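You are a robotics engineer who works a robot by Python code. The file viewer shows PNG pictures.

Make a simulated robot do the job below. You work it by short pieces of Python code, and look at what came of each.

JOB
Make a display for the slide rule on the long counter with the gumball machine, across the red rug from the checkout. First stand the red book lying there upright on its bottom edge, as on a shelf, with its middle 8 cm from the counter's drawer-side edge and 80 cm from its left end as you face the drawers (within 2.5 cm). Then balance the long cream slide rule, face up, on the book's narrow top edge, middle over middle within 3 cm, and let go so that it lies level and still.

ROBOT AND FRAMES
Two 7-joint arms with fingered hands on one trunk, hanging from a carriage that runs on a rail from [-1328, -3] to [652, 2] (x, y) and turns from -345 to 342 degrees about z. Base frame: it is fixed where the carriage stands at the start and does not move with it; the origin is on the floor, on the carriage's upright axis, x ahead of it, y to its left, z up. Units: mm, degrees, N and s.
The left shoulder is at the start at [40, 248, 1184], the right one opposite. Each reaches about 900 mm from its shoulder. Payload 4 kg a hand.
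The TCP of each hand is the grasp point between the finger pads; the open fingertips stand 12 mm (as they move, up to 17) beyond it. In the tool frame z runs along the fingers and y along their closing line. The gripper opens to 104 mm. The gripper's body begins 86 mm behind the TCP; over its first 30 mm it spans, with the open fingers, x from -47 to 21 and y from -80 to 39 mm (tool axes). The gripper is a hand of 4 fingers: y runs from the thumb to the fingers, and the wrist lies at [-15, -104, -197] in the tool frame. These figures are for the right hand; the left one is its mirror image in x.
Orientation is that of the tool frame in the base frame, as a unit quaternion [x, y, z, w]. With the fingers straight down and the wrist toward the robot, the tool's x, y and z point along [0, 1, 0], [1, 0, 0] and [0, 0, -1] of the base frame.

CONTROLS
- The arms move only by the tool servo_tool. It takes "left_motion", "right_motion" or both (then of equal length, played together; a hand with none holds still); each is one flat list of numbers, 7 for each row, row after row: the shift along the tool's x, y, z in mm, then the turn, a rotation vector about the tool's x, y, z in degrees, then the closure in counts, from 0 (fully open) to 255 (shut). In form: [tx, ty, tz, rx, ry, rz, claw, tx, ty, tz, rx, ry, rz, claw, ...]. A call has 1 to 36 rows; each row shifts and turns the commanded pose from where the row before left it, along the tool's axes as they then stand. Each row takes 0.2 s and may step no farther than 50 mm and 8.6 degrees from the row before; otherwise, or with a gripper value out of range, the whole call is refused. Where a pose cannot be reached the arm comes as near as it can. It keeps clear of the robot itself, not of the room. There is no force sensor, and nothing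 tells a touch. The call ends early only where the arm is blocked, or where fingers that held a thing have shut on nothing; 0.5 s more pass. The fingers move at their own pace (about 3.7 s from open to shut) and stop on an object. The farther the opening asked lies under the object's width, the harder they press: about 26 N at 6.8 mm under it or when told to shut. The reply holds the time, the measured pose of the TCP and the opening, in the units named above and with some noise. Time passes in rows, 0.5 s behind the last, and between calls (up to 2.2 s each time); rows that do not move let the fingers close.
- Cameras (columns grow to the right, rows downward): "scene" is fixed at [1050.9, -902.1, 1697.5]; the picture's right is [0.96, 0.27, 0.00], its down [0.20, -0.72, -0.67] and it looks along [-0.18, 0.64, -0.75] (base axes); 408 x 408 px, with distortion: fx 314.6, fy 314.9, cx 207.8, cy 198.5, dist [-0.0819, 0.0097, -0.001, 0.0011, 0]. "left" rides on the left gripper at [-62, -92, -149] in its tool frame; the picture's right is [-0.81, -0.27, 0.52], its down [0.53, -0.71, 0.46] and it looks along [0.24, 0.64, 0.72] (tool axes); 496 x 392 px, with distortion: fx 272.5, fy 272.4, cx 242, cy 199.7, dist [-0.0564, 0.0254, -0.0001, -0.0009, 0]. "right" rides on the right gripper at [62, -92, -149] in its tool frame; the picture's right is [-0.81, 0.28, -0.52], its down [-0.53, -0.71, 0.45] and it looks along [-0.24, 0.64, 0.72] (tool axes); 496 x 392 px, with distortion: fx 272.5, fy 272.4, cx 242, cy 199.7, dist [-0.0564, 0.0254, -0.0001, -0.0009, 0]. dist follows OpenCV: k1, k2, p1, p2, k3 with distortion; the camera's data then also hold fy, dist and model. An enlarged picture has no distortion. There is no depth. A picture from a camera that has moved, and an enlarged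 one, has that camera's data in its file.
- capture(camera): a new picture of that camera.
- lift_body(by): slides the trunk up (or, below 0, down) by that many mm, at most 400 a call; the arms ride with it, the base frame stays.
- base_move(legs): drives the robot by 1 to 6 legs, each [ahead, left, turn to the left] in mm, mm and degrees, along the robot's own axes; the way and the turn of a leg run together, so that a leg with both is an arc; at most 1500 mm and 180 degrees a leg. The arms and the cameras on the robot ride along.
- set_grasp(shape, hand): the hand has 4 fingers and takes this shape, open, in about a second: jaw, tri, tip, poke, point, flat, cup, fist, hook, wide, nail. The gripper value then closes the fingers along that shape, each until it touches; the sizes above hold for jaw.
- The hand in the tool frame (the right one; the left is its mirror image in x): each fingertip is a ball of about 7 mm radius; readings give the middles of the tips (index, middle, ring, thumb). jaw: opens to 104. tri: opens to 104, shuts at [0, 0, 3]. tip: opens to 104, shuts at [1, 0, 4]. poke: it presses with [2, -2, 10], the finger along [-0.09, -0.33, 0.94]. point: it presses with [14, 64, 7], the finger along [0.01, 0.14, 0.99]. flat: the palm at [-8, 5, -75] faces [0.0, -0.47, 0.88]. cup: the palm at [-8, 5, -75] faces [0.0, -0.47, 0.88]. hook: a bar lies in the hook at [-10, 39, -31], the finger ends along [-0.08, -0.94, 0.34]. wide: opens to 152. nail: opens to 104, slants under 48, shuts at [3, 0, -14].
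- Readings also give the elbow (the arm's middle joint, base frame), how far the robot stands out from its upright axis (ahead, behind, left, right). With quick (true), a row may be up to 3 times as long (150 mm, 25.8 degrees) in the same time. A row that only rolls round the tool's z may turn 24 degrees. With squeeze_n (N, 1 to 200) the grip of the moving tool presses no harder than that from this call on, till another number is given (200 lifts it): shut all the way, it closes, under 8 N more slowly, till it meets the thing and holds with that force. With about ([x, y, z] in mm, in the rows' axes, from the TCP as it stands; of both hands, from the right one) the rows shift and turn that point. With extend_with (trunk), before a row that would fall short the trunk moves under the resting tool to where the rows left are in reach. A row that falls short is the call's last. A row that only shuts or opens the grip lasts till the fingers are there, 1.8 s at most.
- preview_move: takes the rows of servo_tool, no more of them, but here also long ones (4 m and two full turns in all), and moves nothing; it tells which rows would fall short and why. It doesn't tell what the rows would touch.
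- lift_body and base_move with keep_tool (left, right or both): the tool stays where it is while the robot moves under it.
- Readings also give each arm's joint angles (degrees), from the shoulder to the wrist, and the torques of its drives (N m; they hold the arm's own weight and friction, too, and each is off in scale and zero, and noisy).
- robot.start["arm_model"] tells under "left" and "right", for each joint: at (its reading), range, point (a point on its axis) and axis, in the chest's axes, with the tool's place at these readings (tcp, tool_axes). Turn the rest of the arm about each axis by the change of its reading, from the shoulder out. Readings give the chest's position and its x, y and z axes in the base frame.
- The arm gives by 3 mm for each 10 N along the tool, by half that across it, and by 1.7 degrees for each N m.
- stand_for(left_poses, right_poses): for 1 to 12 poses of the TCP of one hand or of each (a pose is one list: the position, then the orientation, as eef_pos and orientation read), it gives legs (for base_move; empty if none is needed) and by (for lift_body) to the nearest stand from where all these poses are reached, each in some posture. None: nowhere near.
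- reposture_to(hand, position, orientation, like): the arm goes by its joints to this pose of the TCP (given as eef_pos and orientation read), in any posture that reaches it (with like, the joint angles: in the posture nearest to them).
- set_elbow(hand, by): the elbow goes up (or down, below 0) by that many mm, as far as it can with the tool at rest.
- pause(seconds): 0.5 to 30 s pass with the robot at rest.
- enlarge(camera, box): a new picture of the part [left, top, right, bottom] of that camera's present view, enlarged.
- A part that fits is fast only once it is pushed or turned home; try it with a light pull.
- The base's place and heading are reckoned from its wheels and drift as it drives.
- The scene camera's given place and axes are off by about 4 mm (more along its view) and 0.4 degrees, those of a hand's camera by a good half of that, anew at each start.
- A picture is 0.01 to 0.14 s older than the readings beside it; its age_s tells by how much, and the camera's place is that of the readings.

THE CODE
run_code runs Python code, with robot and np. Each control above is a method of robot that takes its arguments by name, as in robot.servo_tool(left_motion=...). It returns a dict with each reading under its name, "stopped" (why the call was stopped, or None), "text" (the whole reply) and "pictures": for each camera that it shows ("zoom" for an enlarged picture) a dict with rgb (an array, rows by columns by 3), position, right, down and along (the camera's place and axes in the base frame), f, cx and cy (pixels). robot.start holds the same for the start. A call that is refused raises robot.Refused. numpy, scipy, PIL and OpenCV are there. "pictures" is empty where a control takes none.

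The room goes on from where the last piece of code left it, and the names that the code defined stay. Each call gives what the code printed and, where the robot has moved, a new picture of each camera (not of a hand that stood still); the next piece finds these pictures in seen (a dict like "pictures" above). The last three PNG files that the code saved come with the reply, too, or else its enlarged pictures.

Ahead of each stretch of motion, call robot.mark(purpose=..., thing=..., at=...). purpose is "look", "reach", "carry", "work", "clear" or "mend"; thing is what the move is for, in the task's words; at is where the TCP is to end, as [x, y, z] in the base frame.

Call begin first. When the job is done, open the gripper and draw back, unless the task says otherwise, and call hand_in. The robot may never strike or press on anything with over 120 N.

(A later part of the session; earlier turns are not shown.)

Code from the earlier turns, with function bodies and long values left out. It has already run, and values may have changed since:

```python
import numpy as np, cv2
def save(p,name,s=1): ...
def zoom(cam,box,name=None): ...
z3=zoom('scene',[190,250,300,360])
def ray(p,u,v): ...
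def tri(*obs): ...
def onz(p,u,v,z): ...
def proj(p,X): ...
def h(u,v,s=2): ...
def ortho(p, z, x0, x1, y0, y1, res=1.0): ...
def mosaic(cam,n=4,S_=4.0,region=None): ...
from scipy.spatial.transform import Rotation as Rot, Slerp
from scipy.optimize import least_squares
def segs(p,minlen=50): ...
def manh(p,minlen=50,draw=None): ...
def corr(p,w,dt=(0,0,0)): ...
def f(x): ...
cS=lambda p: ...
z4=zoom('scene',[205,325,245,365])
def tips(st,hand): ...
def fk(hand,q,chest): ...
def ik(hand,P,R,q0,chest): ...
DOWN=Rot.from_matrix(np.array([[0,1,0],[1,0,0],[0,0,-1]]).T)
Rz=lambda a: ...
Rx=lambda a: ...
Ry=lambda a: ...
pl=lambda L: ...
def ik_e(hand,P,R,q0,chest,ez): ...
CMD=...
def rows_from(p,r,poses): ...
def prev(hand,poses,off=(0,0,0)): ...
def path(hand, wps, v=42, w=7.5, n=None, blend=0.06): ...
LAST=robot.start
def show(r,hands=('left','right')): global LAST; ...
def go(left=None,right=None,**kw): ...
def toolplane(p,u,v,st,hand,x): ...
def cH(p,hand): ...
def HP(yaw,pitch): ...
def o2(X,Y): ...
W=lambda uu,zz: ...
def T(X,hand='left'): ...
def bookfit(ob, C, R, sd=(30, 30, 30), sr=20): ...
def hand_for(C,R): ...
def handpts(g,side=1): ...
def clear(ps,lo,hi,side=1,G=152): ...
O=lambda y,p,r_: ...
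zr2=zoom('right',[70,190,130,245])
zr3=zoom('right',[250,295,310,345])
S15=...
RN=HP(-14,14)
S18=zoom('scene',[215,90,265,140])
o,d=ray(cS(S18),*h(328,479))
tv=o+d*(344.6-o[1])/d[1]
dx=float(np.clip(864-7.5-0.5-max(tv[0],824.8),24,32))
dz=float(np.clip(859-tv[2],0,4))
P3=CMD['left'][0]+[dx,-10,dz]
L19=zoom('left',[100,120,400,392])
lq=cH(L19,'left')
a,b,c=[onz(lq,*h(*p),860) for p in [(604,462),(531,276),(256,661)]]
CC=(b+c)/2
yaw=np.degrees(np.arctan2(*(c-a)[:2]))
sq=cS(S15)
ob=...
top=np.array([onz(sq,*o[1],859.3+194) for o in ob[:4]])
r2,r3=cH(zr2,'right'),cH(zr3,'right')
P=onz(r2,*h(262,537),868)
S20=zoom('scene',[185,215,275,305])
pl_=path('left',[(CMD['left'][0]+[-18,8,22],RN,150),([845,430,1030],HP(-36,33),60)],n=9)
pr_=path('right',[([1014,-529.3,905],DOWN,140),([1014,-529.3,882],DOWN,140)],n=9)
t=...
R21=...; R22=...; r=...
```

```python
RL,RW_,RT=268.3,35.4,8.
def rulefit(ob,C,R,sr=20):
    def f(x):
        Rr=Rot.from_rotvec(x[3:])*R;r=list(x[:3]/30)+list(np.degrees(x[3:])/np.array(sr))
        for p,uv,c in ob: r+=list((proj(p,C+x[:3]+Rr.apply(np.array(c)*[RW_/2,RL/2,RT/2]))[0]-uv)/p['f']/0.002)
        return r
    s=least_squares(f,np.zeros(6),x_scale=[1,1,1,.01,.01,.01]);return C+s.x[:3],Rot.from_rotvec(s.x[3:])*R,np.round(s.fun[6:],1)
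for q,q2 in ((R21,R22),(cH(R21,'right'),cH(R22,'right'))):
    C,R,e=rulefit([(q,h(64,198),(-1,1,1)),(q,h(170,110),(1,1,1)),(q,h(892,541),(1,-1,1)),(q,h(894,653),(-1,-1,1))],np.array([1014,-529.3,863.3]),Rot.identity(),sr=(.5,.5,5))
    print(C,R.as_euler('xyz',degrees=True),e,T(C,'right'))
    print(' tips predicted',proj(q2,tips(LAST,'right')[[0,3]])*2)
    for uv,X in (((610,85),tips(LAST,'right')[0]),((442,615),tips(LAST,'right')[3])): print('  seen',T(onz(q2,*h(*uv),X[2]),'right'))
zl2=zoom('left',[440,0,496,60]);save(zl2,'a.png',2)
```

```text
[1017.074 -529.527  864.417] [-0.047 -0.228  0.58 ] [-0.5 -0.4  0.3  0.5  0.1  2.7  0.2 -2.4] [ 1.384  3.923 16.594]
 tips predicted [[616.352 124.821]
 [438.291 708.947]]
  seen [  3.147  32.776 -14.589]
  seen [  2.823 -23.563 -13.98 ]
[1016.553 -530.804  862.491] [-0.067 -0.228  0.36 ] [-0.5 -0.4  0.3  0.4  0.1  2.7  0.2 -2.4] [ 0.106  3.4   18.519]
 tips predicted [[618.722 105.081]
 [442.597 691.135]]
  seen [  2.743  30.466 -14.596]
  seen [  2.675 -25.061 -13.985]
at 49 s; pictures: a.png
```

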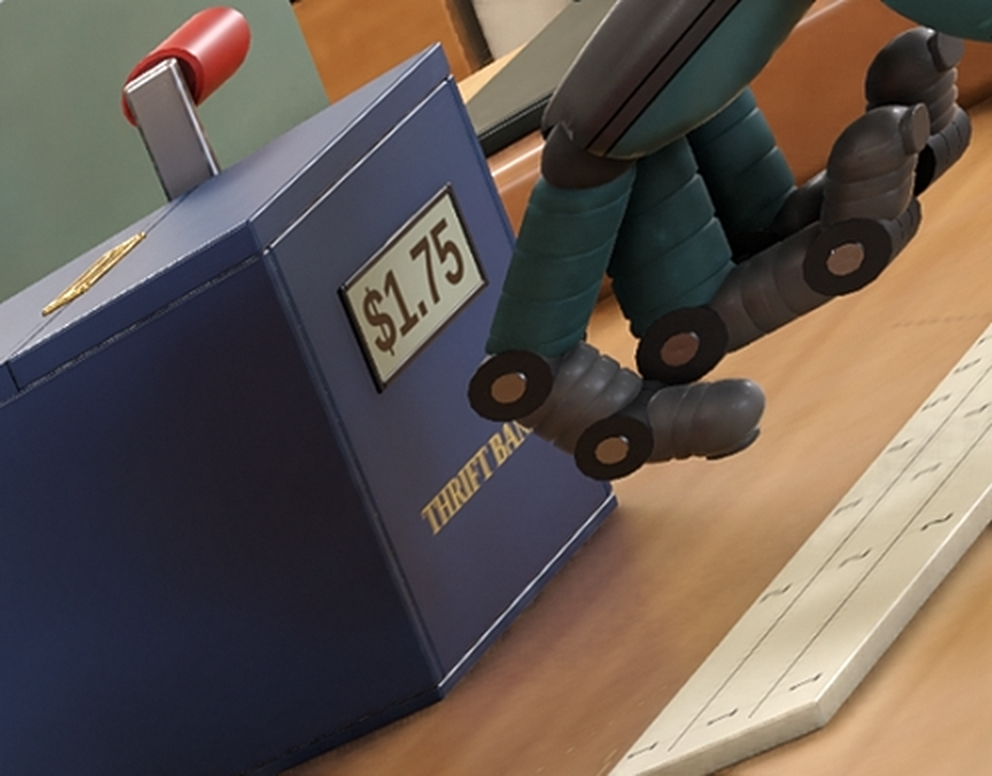

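```python
PR=np.array([1015.2,-530,853.5])
robot.mark(purpose='reach',thing='slide rule',at=[float(x) for x in PR])
r=go(right=path('right',[(PR,DOWN,140)],n=4));print(tips(LAST,'right'))
R23=zoom('right',[180,195,310,300]);save(R23,'b.png',2)
zl3=zoom('left',[450,10,496,62]);save(zl3,'a.png',2)
```

```text
t 50.2 stopped None base [446.5, 1.9, -0.1] chest [450.2, 0.6, 1183.5]
right [1013.9, -530.1, 853.6] cmd [1015.2 -530.   853.5] roterr [ 0.   -0.16 -0.16] gap 46.9 
  tips [[1.0, 29.9, -13.3], [-9.3, -4.1, -46.7], [-25.1, -6.9, -55.9], [1.2, -30.4, -14.3]] 
  q [64.3, 79.6, -80.5, 87.6, -102.1, 37.6, -167.0] tau [10.85, 5.31, 7.83, -0.98, -0.23, -0.26, 0.1] elbow [574.2, -563.6, 1150.7]
[[1043.765 -529.185  866.985]
 [1009.642 -539.388  900.288]
 [1006.771 -555.18   909.48 ]
 [ 983.463 -528.814  867.814]]
at 50 s; pictures: scene, right, b.png, a.png
```

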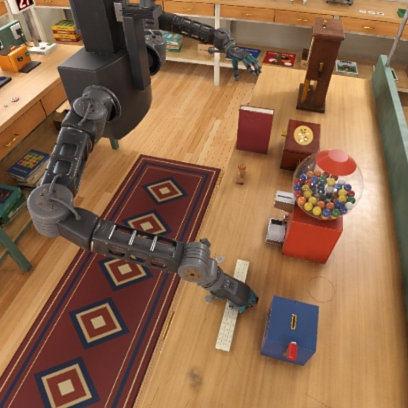

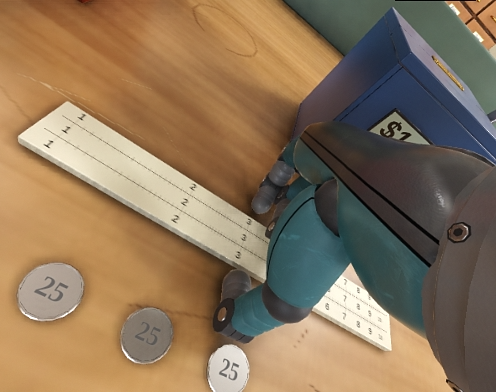

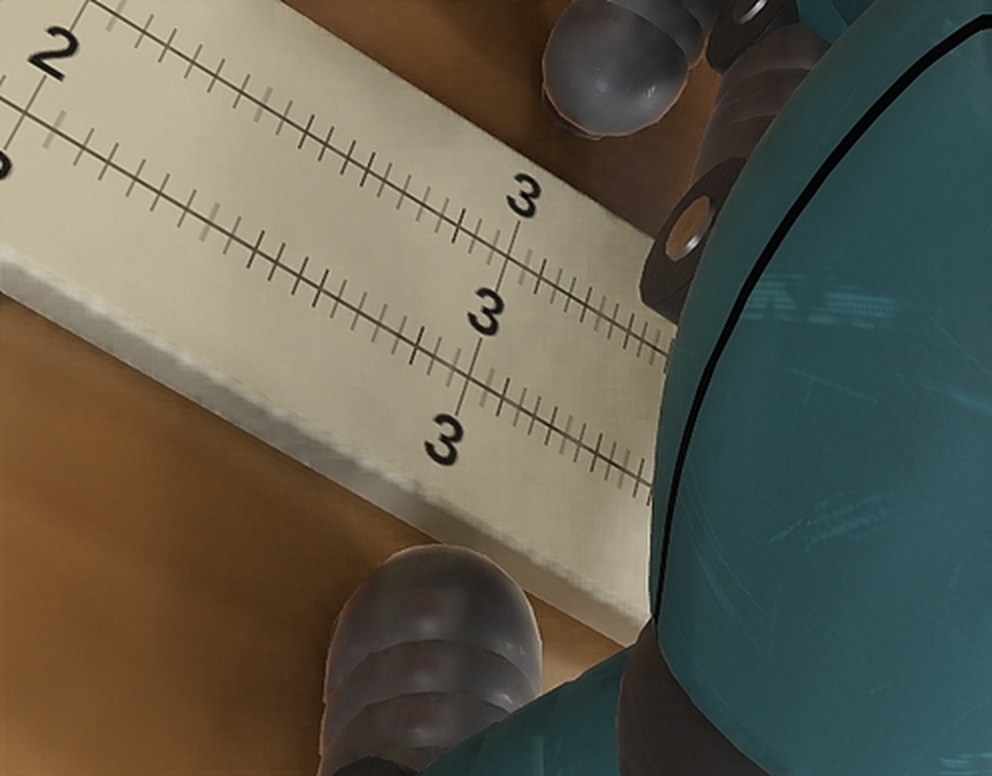

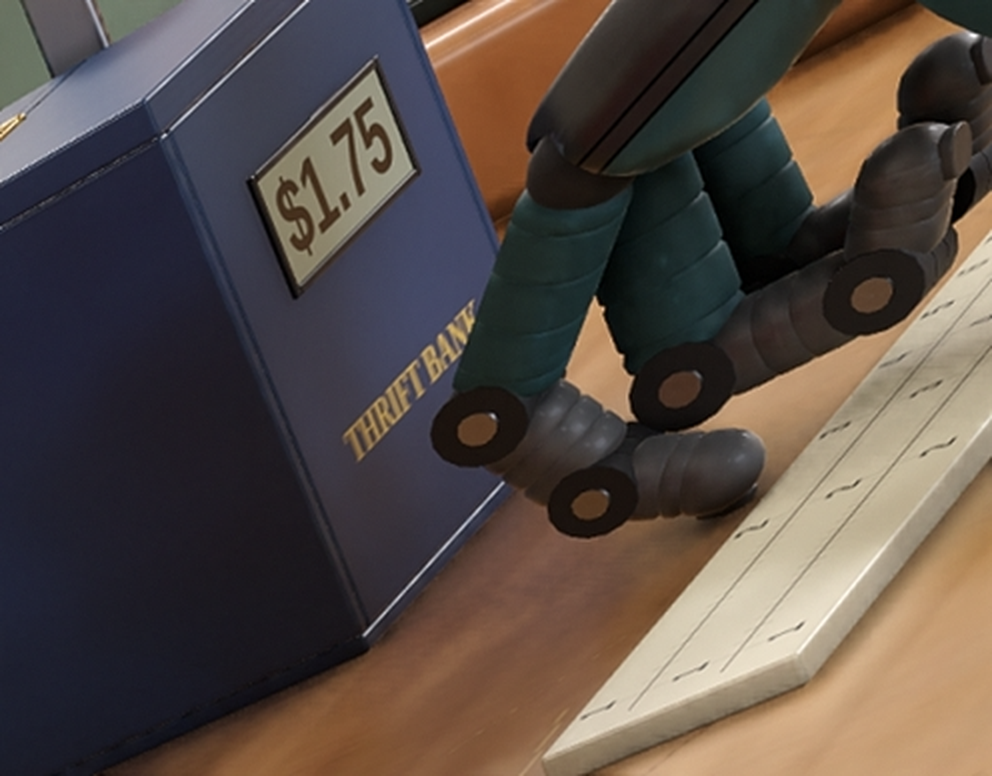

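```python
PR=PR+[0,-1,-0.3]
r=go(right=[(PR,DOWN,255),(PR,DOWN,255),(PR,DOWN,255),(PR,DOWN,255)],squeeze_n=5);print(tips(LAST,'right'))
R24=zoom('right',[180,195,310,300]);save(R24,'b.png',2)
zl4=zoom('left',[450,10,496,62]);save(zl4,'a.png',2)
```

```text
t 51.5 stopped None base [446.5, 1.9, -0.1] chest [450.2, 0.6, 1183.4]
right [1013.6, -532.1, 854.0] cmd [1015.2 -531.   853.2] roterr [ 0.   -0.16 -0.16] gap 32.0 
  tips [[2.5, 22.0, -13.9], [-8.8, -2.7, -49.9], [-25.6, -6.5, -58.5], [1.4, -24.3, -14.5]] 
  q [64.3, 79.5, -80.5, 87.3, -101.9, 37.5, -167.3] tau [11.34, 6.34, 8.35, -0.58, -0.16, -0.36, 0.12] elbow [574.2, -563.6, 1150.7]
[[1035.568 -529.662  867.962]
 [1010.734 -540.892  903.892]
 [1006.862 -557.681  912.481]
 [ 989.263 -530.631  868.431]]
at 52 s; pictures: scene, right, b.png, a.png
```

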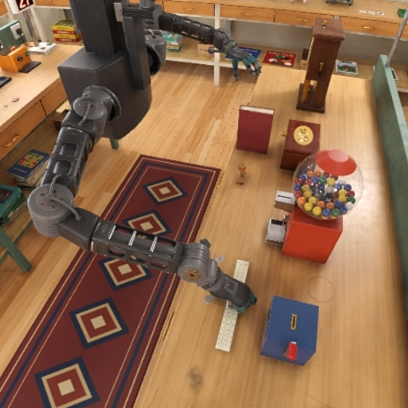

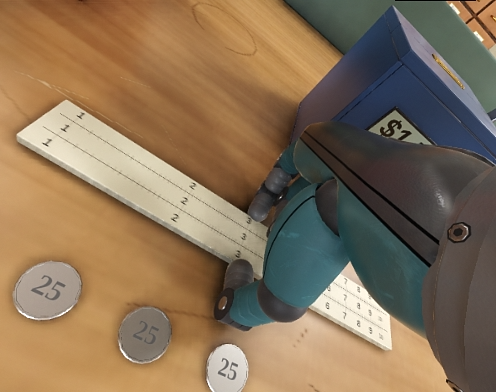

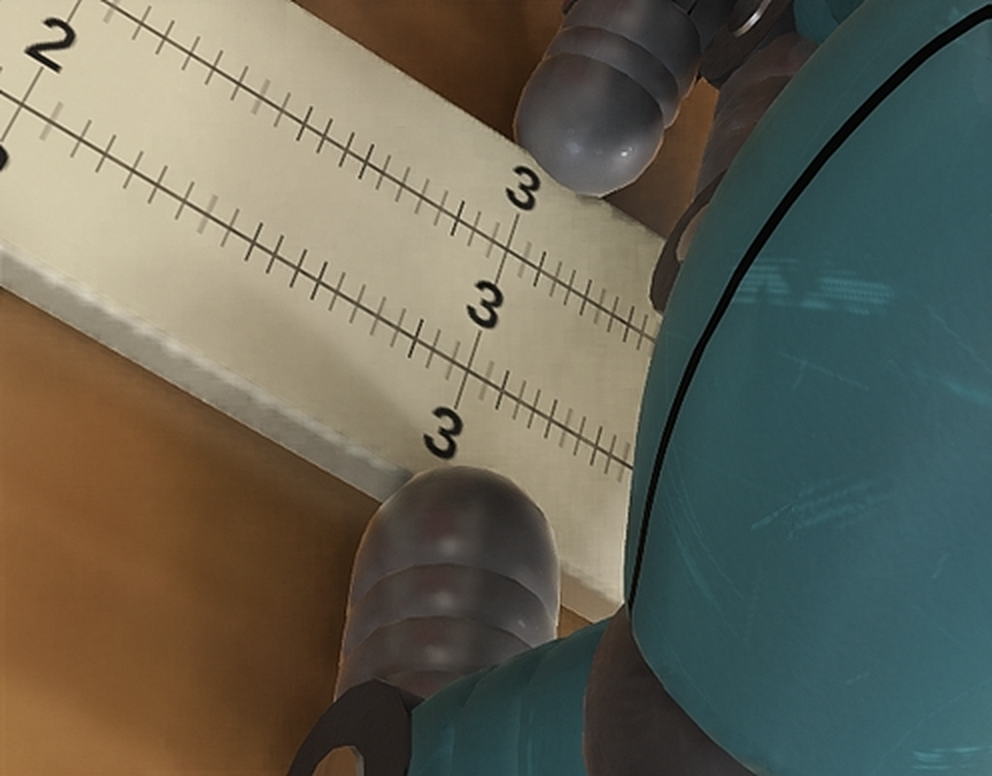

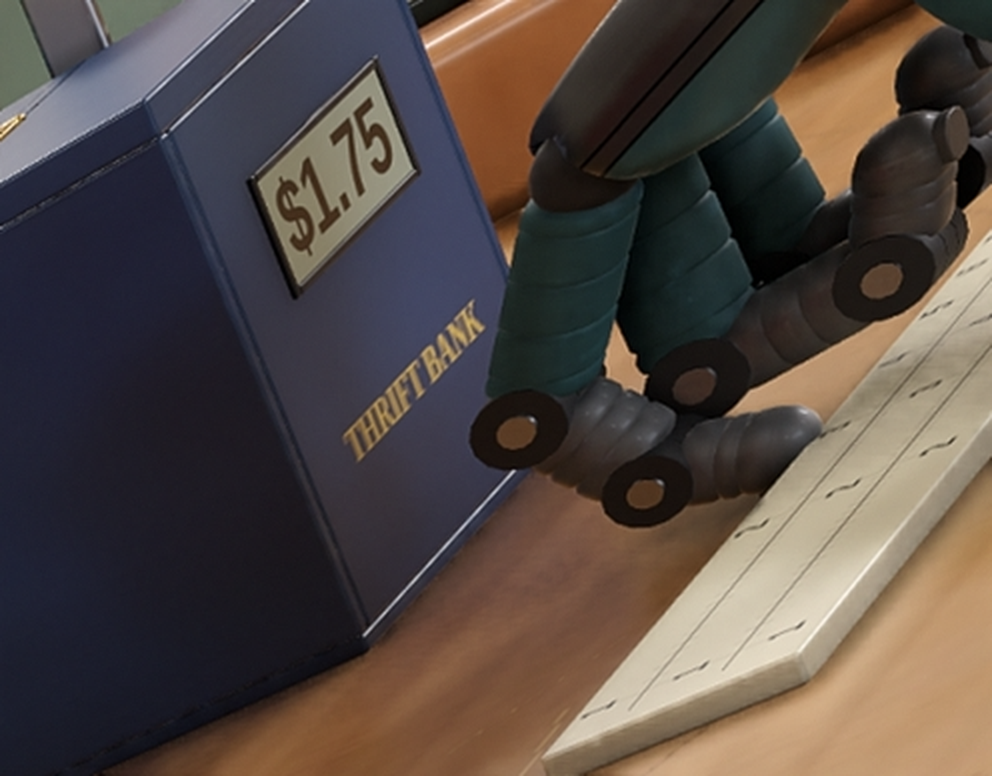

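```python
robot.mark(purpose='carry',thing='slide rule',at=[943,142,1047])
r=go(right=[(PR+[0,0,z_],DOWN,255) for z_ in (5,13,21,26)]);print(tips(LAST,'right'))
R25=zoom('right',[0,80,410,392]);save(R25,'b.png',2)
zl5=zoom('left',[450,10,496,62]);save(zl5,'a.png',2)
```

```text
t 52.7 stopped None base [446.5, 1.9, -0.1] chest [450.1, 0.7, 1183.4]
right [1014.0, -529.5, 879.9] cmd [1015.2 -531.   879.2] roterr [ 0.   -0.16 -0.16] gap 30.2 
  tips [[2.5, 22.0, -13.9], [-8.7, -3.1, -56.9], [-24.9, -5.3, -63.4], [1.6, -24.9, -14.0]] 
  q [65.9, 80.9, -78.8, 89.3, -101.4, 40.8, -167.4] tau [11.98, 5.88, 9.59, -0.47, -0.2, -0.56, 0.22] elbow [567.6, -565.4, 1153.9]
[[1035.968 -527.062  893.862]
 [1010.714 -538.191  936.791]
 [1008.45  -554.385  943.285]
 [ 989.065 -527.83   893.83 ]]
at 53 s; pictures: scene, right, b.png, a.png
```

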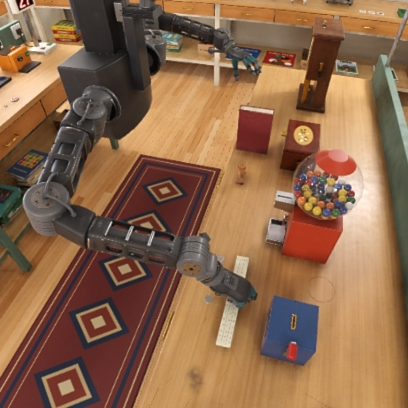

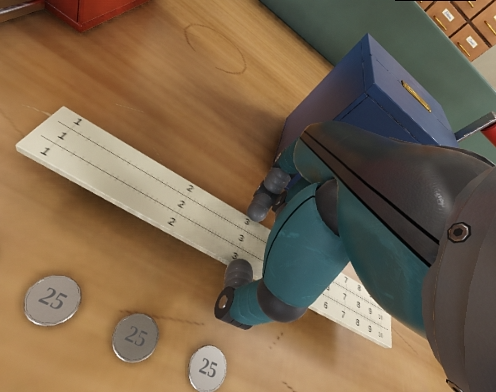

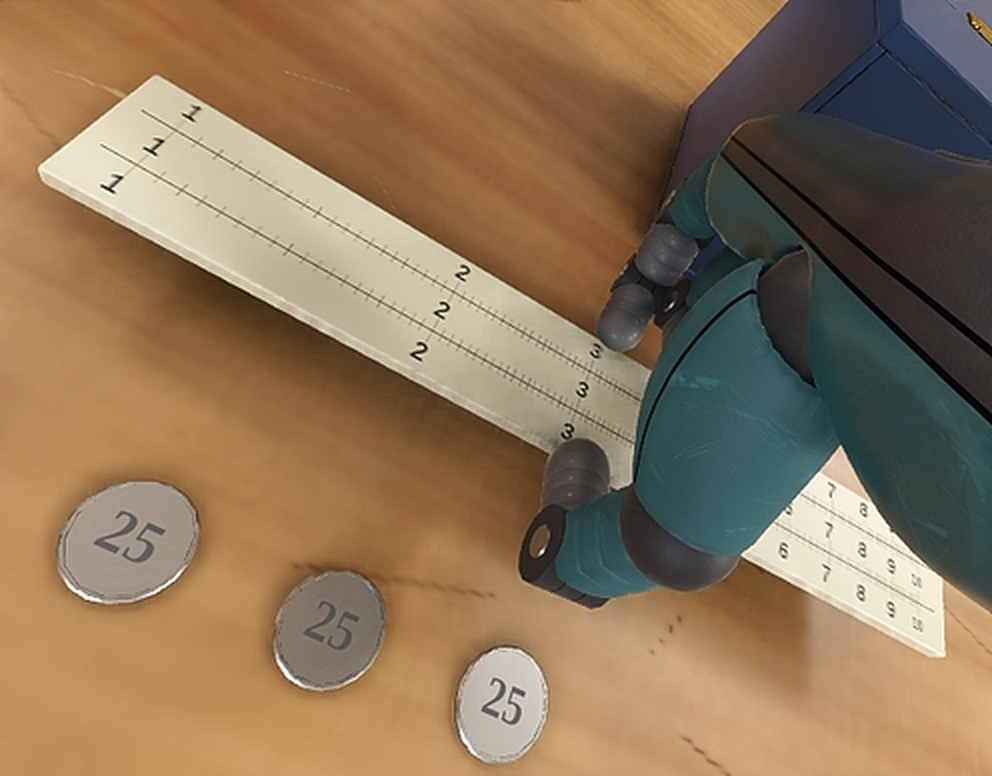

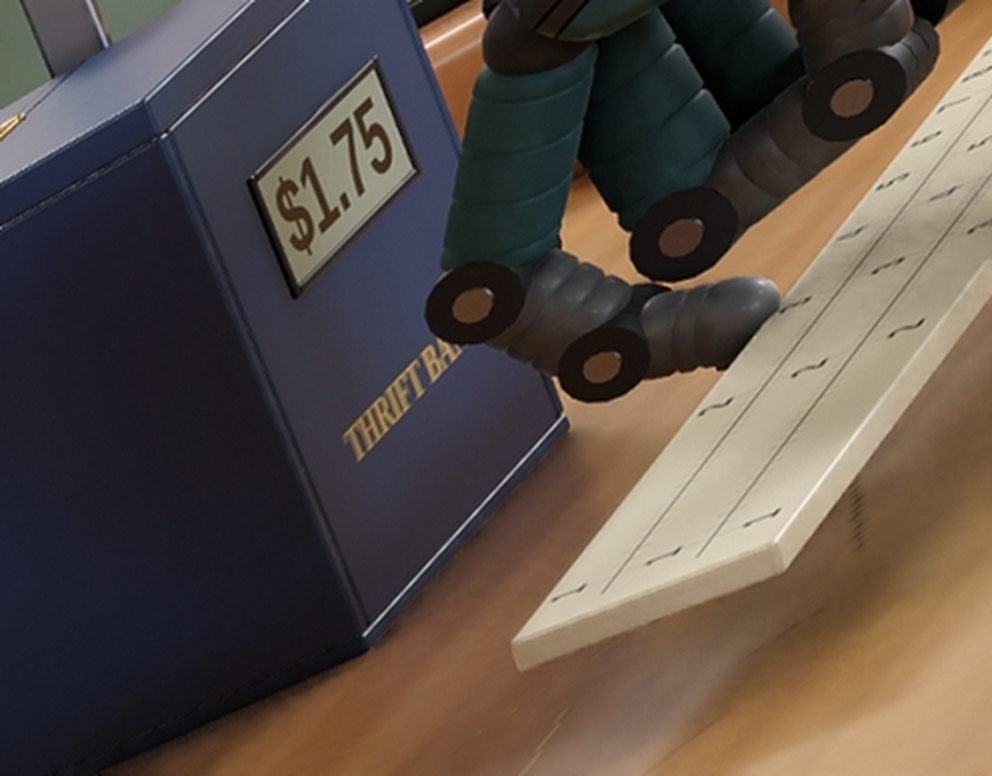

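```python
R26=zoom('right',[180,195,310,300])
r=robot.pause(seconds=1.5);show(r,['right'])
R27=zoom('right',[180,195,310,300]);save(R27,'b.png',2)
zl6=zoom('left',[450,10,496,62]);save(zl6,'a.png',2)
def shift(a,b,uv,w=22):
    ga,gb=[cv2.cvtColor(p['rgb'],cv2.COLOR_RGB2GRAY) for p in (a,b)]
    p0=np.array([h(*x) for x in uv],np.float32).reshape(-1,1,2)
    p1,st,_=cv2.calcOpticalFlowPyrLK(ga,gb,p0,None,winSize=(2*w,2*w),maxLevel=2);return ((p1-p0)*2).reshape(-1,2).round(1)
pts=[(522,188),(485,305),(443,432),(50,45)]
print('lift',shift(R24,R26,pts));print('pause',shift(R26,R27,pts));print('side',shift(zl5,zl6,[(515,645),(780,548),(810,368)]))
q=cH(R25,'right')
C,R,e=rulefit([(q,h(37,168),(-1,1,1)),(q,h(157,73),(1,1,1)),(q,h(944,578),(1,-1,1)),(q,h(946,657),(-1,-1,1))],np.array([1014,-529.3,888]),Rot.identity(),sr=10)
print(C,R.as_euler('xyz',degrees=True),e,T(C,'right'))
```

```text
t 54.2 stopped None base [446.5, 1.9, -0.1] chest [450.1, 0.7, 1183.4]
right [1014.2, -529.5, 879.7] cmd [1015.2 -531.   879.2] roterr [ 0.   -0.16 -0.16] gap 30.2 
  tips [[2.5, 22.0, -13.9], [-8.7, -3.1, -56.9], [-24.9, -5.3, -63.4], [1.6, -24.9, -14.0]] 
  q [65.9, 80.9, -78.8, 89.2, -101.4, 40.8, -167.5] tau [12.08, 6.08, 9.35, -0.66, -0.12, -0.58, 0.18] elbow [563.6, -564.3, 1154.0]
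lift [[-14.2   6.5]
 [-18.2  10.6]
 [-22.1  13. ]
 [-21.9  24.2]]
pause [[-0.3  0.1]
 [-0.3  0.1]
 [-0.2  0. ]
 [-1.   1.1]]
side [[-2.1  4.6]
 [-0.5  3.8]
 [-0.5  1.2]]
[1011.112 -533.126  886.541] [ 0.697 -2.959  0.934] [ -0.9   1.2   2.5  -0.9  -2.7 -14.9   0.5  12.8] [-3.634 -3.059 -6.85 ]
at 54 s; pictures: scene, b.png, a.png
```

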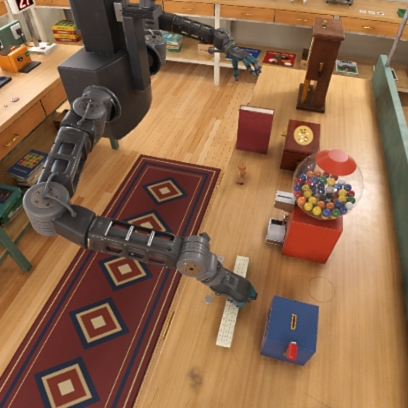

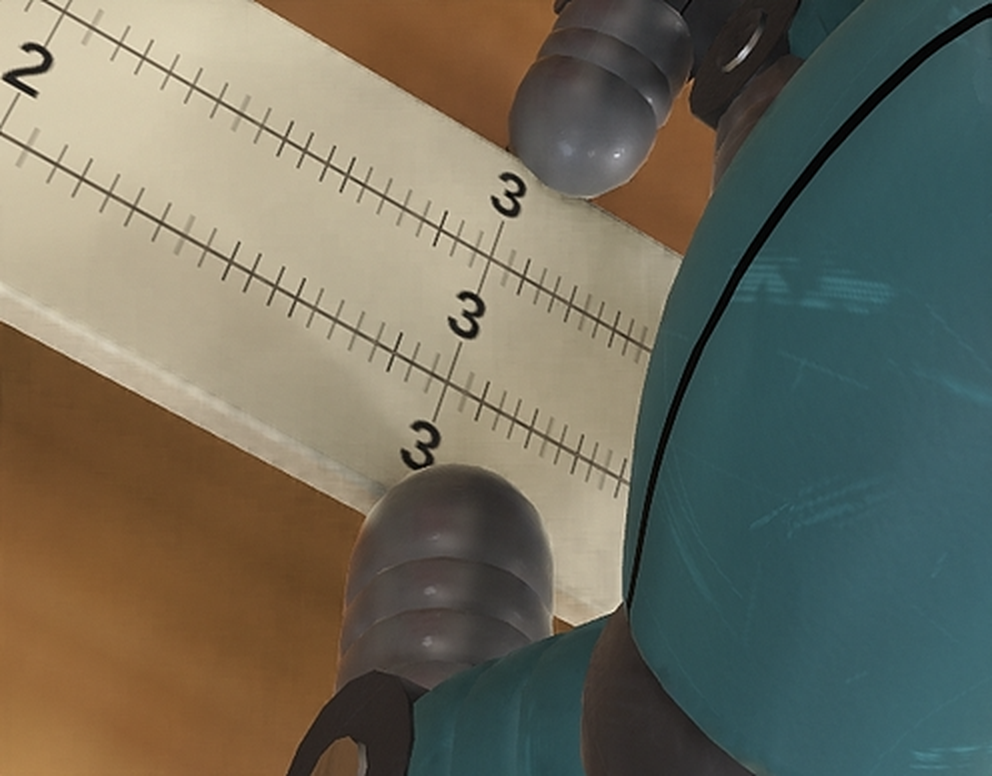

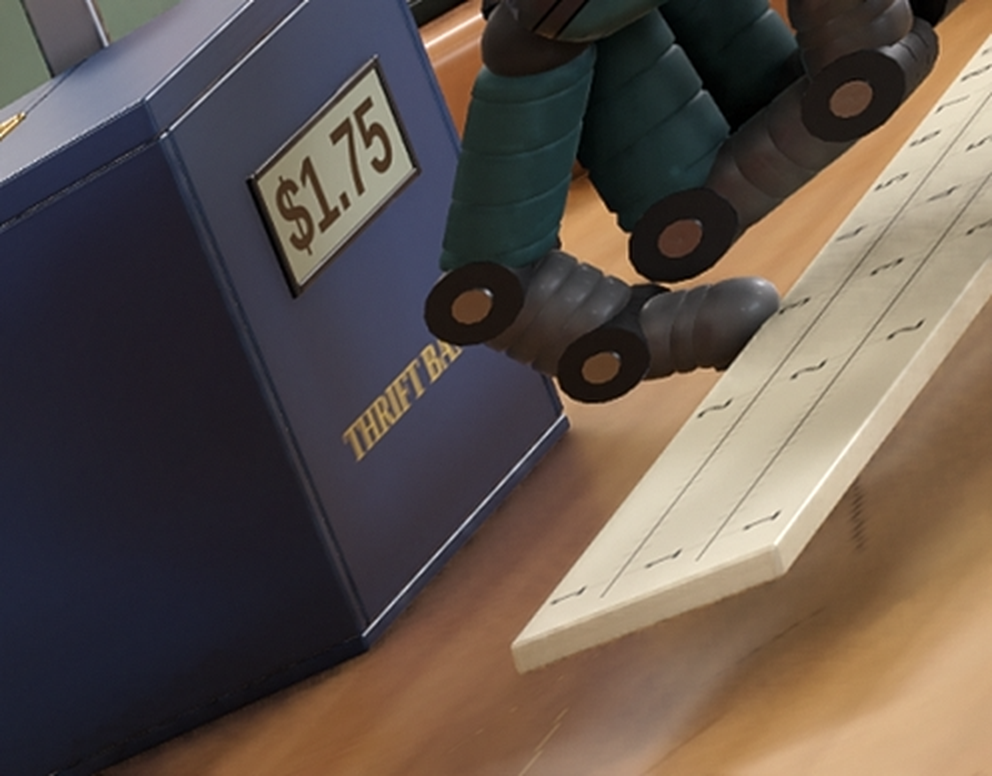

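```python
dense=path('right',[([962,-425,950],DOWN,255),([946,-120,1078],DOWN,255),([945,70,1078],DOWN,255),([945,141.5,1066],DOWN,255)],n=2000,blend=.05)
n=30;k=np.arange(n)+.5;sp=np.sin(np.pi/2*np.minimum(1,np.minimum(k,n-k)/7))**1.5;tt=np.cumsum(sp)/sp.sum()
ps=[dense[min(1999,int(round(x*1999)))] for x in tt]
print([tuple(int(v) for v in p[0]) for p in ps])
t=robot.preview_move(right_motion=rows_from(CMD['right'][0],CMD['right'][1],ps))['text'];print(t)
if t.startswith('every'):
    r=go(right=ps);print(tips(LAST,'right'))
    R28=zoom('right',[0,80,410,392]);save(R28,'b.png',2)
    L28=zoom('left',[270,0,430,125]);save(L28,'a.png',2)
    S28=zoom('scene',[215,65,305,155]);save(S28,'c.png',2)
```

```text
[(1014, -530, 879), (1012, -525, 882), (1007, -516, 888), (1000, -502, 898), (991, -484, 910), (981, -462, 924), (971, -437, 939), (964, -412, 953), (960, -384, 966), (958, -356, 978), (956, -328, 990), (955, -300, 1002), (953, -271, 1014), (952, -243, 1026), (950, -215, 1038), (949, -186, 1049), (948, -158, 1061), (946, -129, 1070), (946, -99, 1075), (945, -69, 1077), (945, -38, 1077), (945, -7, 1077), (945, 23, 1077), (945, 53, 1076), (945, 81, 1074), (945, 104, 1071), (945, 123, 1068), (945, 134, 1067), (945, 140, 1066), (944, 141, 1066)]
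every row is in reach
right fingertips at the last pose, as now bent (base frame): [[967.0, 143.0, 1080.0], [942.0, 132.0, 1123.0], [940.0, 116.0, 1130.0], [920.0, 143.0, 1080.0]]
t 60.5 stopped None base [446.5, 1.9, -0.1] chest [450.2, 1.1, 1185.0]
right [944.8, 141.2, 1068.2] cmd [ 945.   141.5 1066. ] roterr [-0.16 -0.16 -0.16] gap 29.7 
  tips [[1.8, 21.5, -13.3], [-8.7, -3.1, -56.9], [-24.9, -5.3, -63.4], [0.9, -23.5, -15.4]] 
  q [95.2, 0.6, -82.8, 90.6, -122.0, 96.2, -93.8] tau [17.22, 0.78, 8.96, -1.21, -0.88, -0.08, 0.18] elbow [813.0, -222.7, 1216.6]
[[ 966.267  142.977 1081.556]
 [ 941.515  132.67  1125.115]
 [ 939.25   116.495 1131.655]
 [ 921.259  142.21  1083.531]]
at 61 s; pictures: scene, right, b.png, a.png, c.png
```

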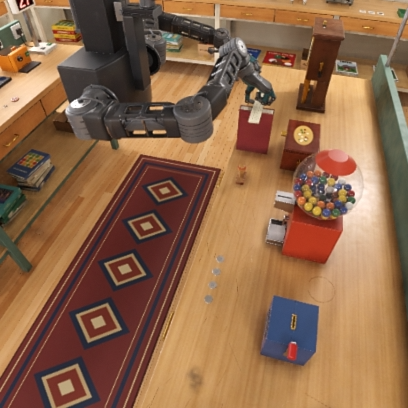

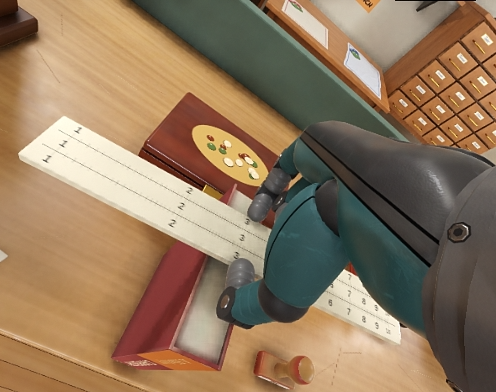

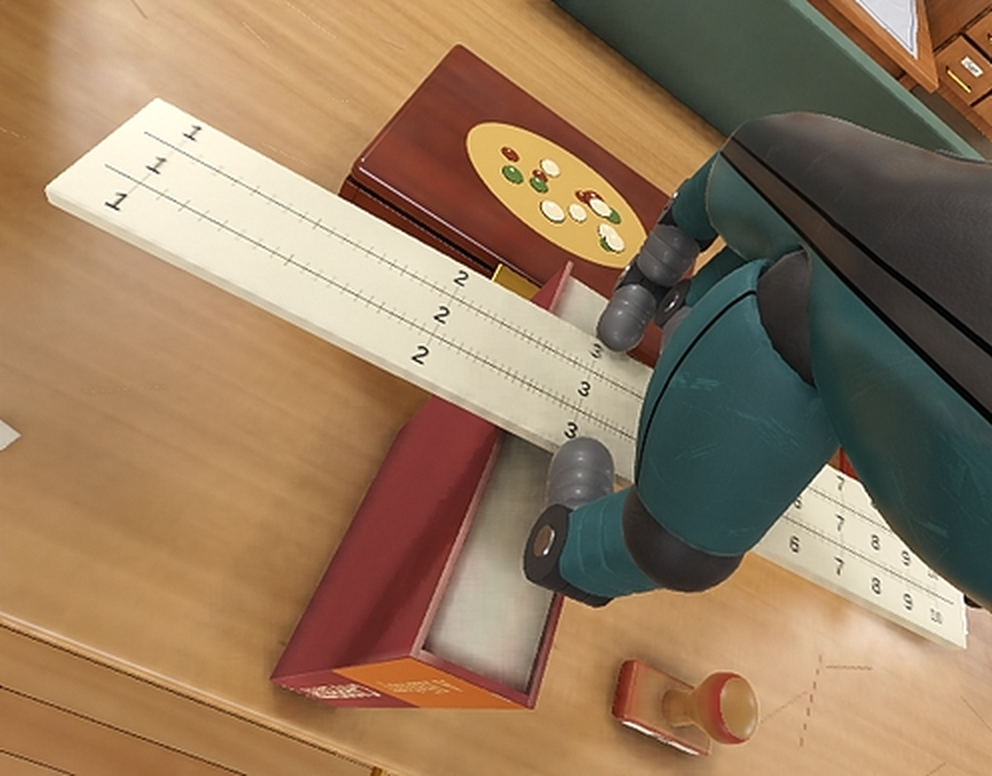

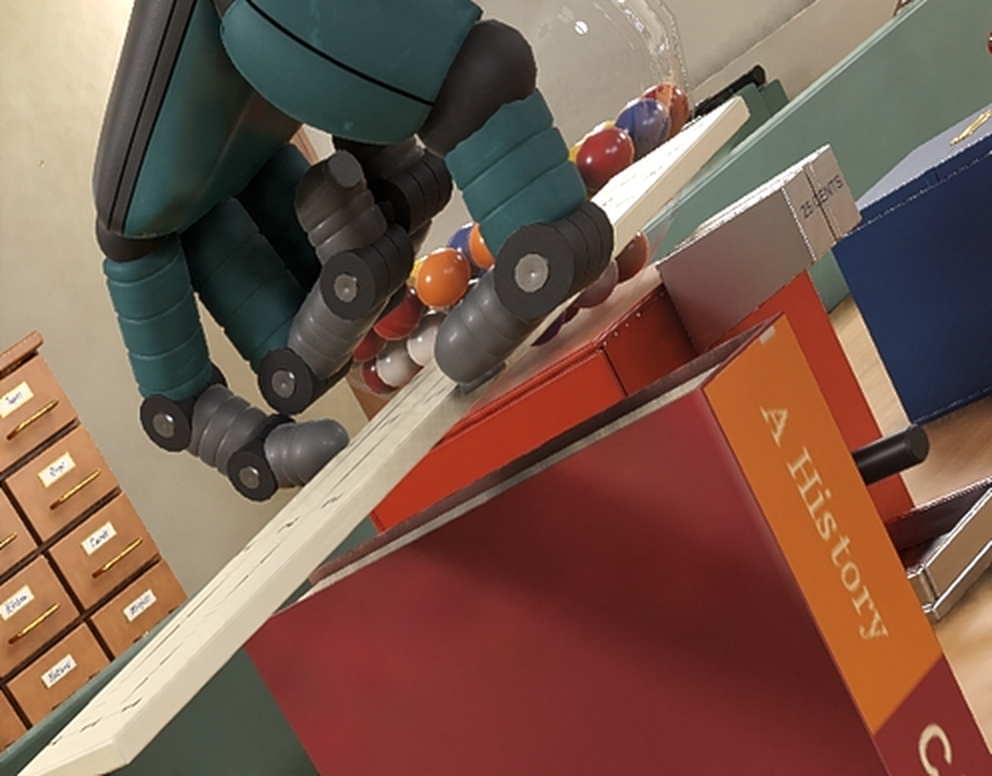

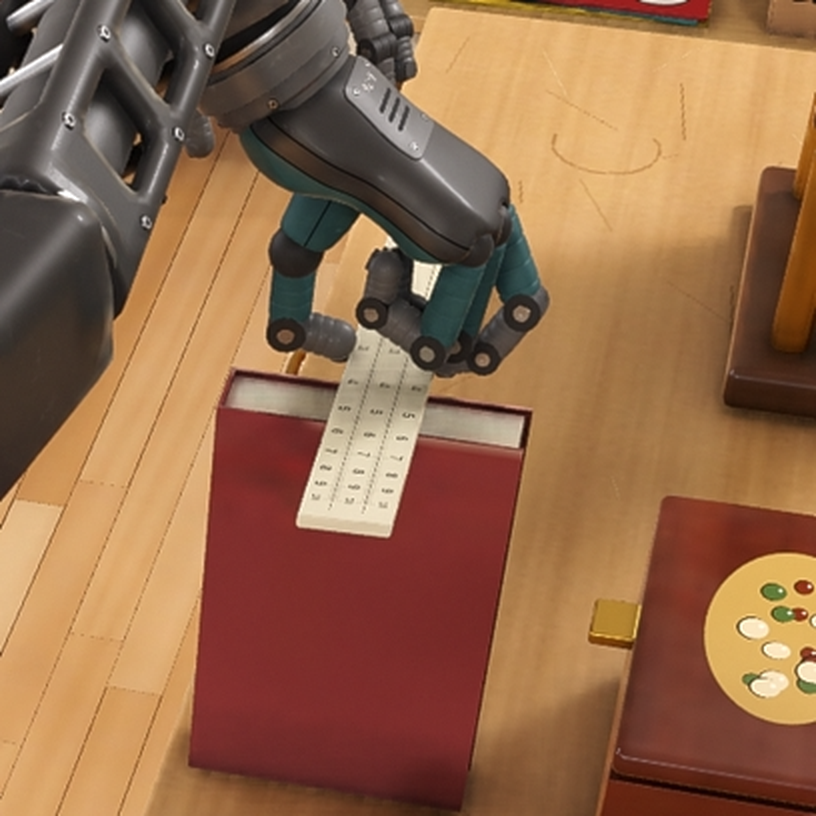

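```python
sq,lq,rq=cS(S28),cH(L28,'left'),cH(R28,'right')
BW,BH,BT=129.6,193.,32.
bo={'s':[(h(232,368),(-1,-1,1)),(h(533,408),(1,-1,1)),(h(217,407),(-1,-1,-1)),(h(525,449),(1,-1,-1)),(h(461,810),(1,1,-1)),(h(189,766),(-1,1,-1))],
 'l':[(h(703,387),(-1,-1,1)),(h(783,311),(-1,-1,-1)),(h(312,571),(1,-1,-1))],
 'r':[(h(411,656),(-1,-1,1)),(h(534,709),(-1,-1,-1)),(h(568,261),(1,-1,1)),(h(271,680),(-1,1,1))]}
ro={'s':[(h(297,514),(-1,-1,1)),(h(393,523),(1,-1,1))],
 'l':[(h(740,96),(-1,-1,1)),(h(750,116),(-1,-1,-1)),(h(112,741),(-1,1,1)),(h(129,766),(-1,1,-1))],
 'r':[(h(45,189),(-1,1,1)),(h(158,97),(1,1,1)),(h(967,648),(-1,-1,1))]}
cams={'s':sq,'l':lq,'r':rq}
def joint(cams,bo,ro,Cr0):
    def f(x):
        Cb=np.array([x[0],x[1],859.3+x[4]/2]);Rb=Rz(x[2])*Rx(-90);dim=np.array([129.6,x[4],x[3]])/2
        Cr=x[5:8];Rr=Rot.from_euler('xyz',x[8:11],degrees=True);r=[(x[3]-33)/1,(x[4]-193.3)/1]
        for i,k in enumerate(cams):
            dt=x[11+3*i:14+3*i];r+=list(dt/(0.1 if k=='s' else 3));p=corr(cams[k],np.zeros(3),dt)
            for uv,c in bo[k]: r+=list((proj(p,Cb+Rb.apply(np.array(c)*dim))[0]-uv)/0.7)
            for uv,c in ro[k]: r+=list((proj(p,Cr+Rr.apply(np.array(c)*[RW_/2,RL/2,RT/2]))[0]-uv)/0.7)
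        return r
    s=least_squares(f,np.r_[942.5,143,1,33,193.3,Cr0,0,0,0,np.zeros(3*len(cams))],loss='soft_l1');x=s.x
    print('book',x[:5],'top z',859.3+x[4],'\nrule',x[5:11],'\ncam',x[11:],'maxres',np.abs(s.fun).max().round(1));return x
xj=joint(cams,bo,ro,[943,143,1077])
```

```text
book [942.409 142.293   0.765  32.959 192.959] top z 1052.2594505664974 
rule [ 946.976  142.039 1072.859   -4.014   -1.771    1.466] 
cam [-0.    -0.002 -0.001  0.939  1.462 -2.524 -0.856  0.324 -0.408] maxres 5.9
at 61 s; pictures: none, as the robot has not moved
```

```python
x=xj;Rr=Rot.from_euler('xyz',x[8:11],degrees=True)
for i,k in enumerate(cams):
    p=corr(cams[k],np.zeros(3),x[11+3*i:14+3*i])
    print(k,'rule',[(proj(p,x[5:8]+Rr.apply(np.array(c)*[RW_/2,RL/2,RT/2]))[0]-uv).round(1) for uv,c in ro[k]])
    print(k,'book',[(proj(p,np.array([x[0],x[1],859.3+x[4]/2])+(Rz(x[2])*Rx(-90)).apply(np.array(c)*np.array([129.6,x[4],x[3]])/2))[0]-uv).round(1) for uv,c in bo[k]])
print(tri((sq,*h(297,514)),(lq,*h(740,96)),(rq,*h(967,648))),tri((lq,*h(112,741)),(rq,*h(45,189))))
print('digit 3',tri((sq,*h(363,347)),(rq,*h(570,430))),'digit10',tri((sq,*h(316,497)),(rq,*h(936,617))))
R29=zoom('right',[360,300,420,350]);save(R29,'b.png',2)
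R30=zoom('right',[140,165,310,385]);save(R30,'a.png',2)
```

```text
s rule [array([ 1.4, -0.7]), array([-0.5, -0. ])]
s book [array([-0.2, -0.6]), array([0.3, 0.1]), array([-0. ,  0.2]), array([-0.4,  0.7]), array([0.2, 0.3]), array([-0.2,  0.1])]
l rule [array([-1. , -1.2]), array([1.2, 4.1]), array([-0.2, -3.5]), array([3.3, 1.5])]
l book [array([-0.6, -0.1]), array([ 0.4, -0.3]), array([-1. ,  1.3])]
r rule [array([ 0.1, -0.3]), array([ 0.1, -0.2]), array([-0.3,  0.2])]
r book [array([0. , 0.4]), array([-0.1, -0.2]), array([0.4, 0.3]), array([-0.3, -0. ])]
(array([ 932.1,    6.7, 1086.6]), [0.8, 1.2, 1.5]) (array([ 926. ,  274.5, 1068.4]), [0.2, 0.2])
digit 3 (array([ 934.2,  148.1, 1076.5]), [0.7, 0.7]) digit10 (array([ 936.8,   20.3, 1085.7]), [0.5, 0.5])
at 61 s; pictures: b.png, a.png
```

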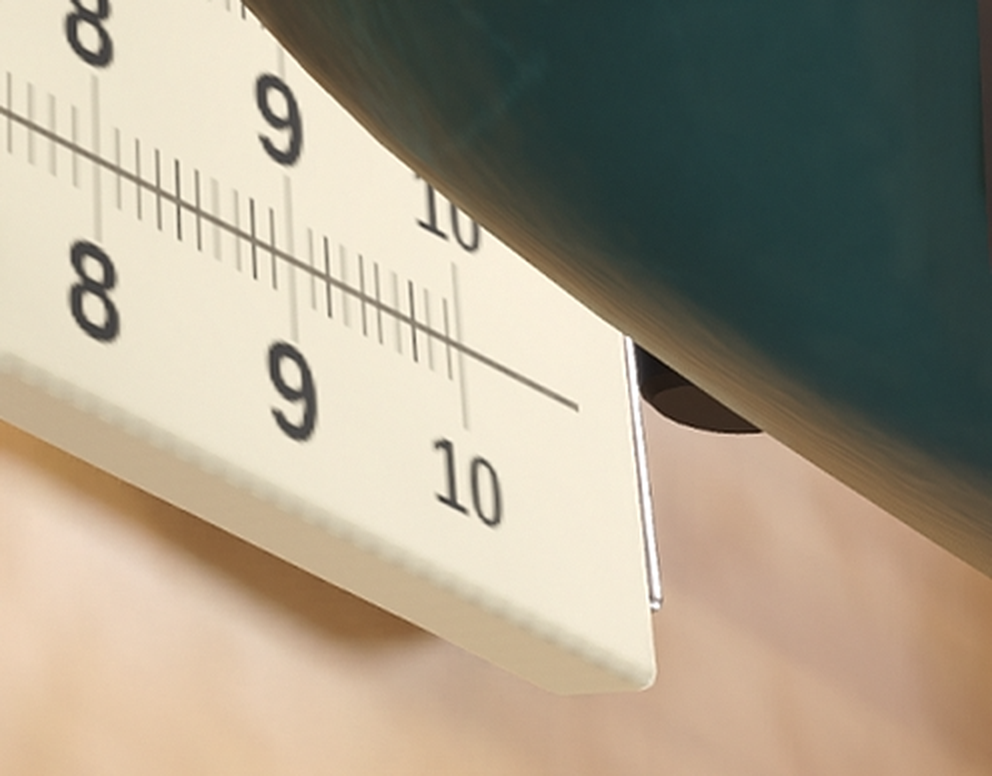

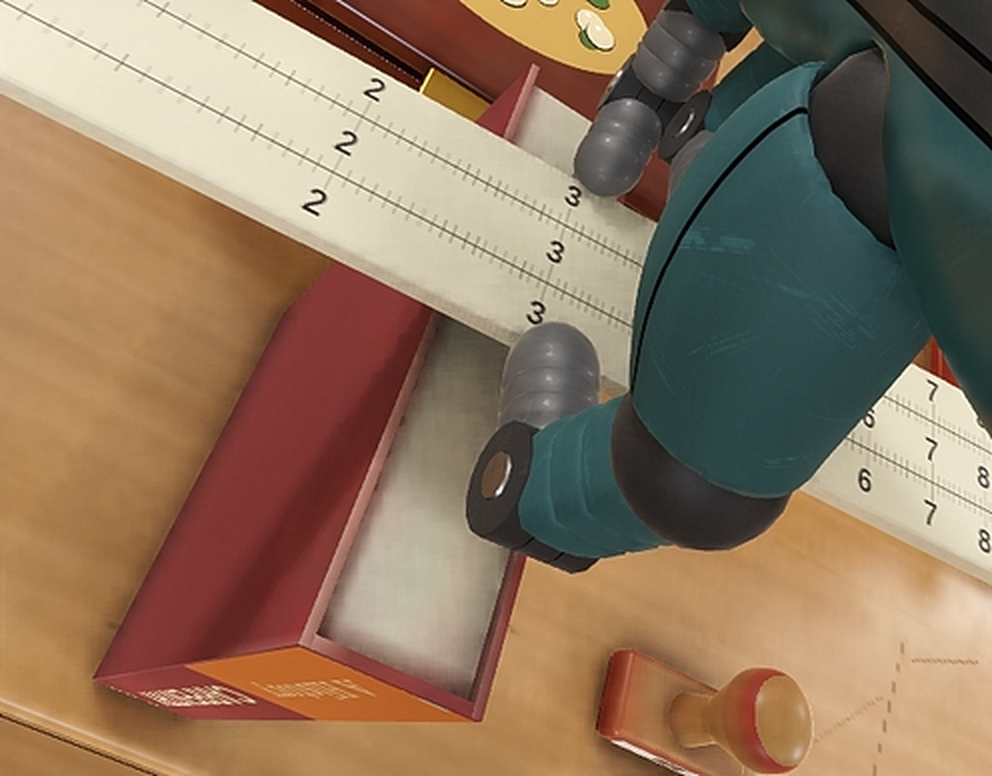

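```python
RT=6.
PD=CMD['right'][0]+[-4,0.6,-18.7];RD=Rx(3)*DOWN
robot.mark(purpose='carry',thing='slide rule',at=[float(v) for v in PD])
r=go(right=path('right',[(PD,RD,255)],n=6));print(tips(LAST,'right'))
R31=zoom('right',[0,80,410,392]);save(R31,'b.png',2)
L31=zoom('left',[260,10,430,145]);save(L31,'a.png',2)
S31=zoom('scene',[215,65,305,155]);save(S31,'c.png',2)
```

```text
t 62.0 stopped None base [446.5, 1.9, -0.1] chest [450.4, 1.1, 1185.1]
right [940.9, 141.5, 1049.3] cmd [ 941.   142.1 1047.3] roterr [-0.08  0.17 -0.32] gap 30.4 
  tips [[2.2, 21.8, -13.6], [-8.7, -3.1, -56.9], [-24.9, -5.3, -63.4], [0.9, -23.5, -15.4]] 
  q [92.9, 2.5, -83.5, 93.7, -123.5, 93.8, -90.9] tau [15.68, 0.32, 7.45, -0.55, -0.39, 0.14, 0.19] elbow [810.0, -232.8, 1204.7]
[[ 962.749  142.883 1062.929]
 [ 937.903  129.933 1105.693]
 [ 935.628  113.436 1111.366]
 [ 917.447  141.746 1064.796]]
at 62 s; pictures: scene, right, b.png, a.png, c.png
```

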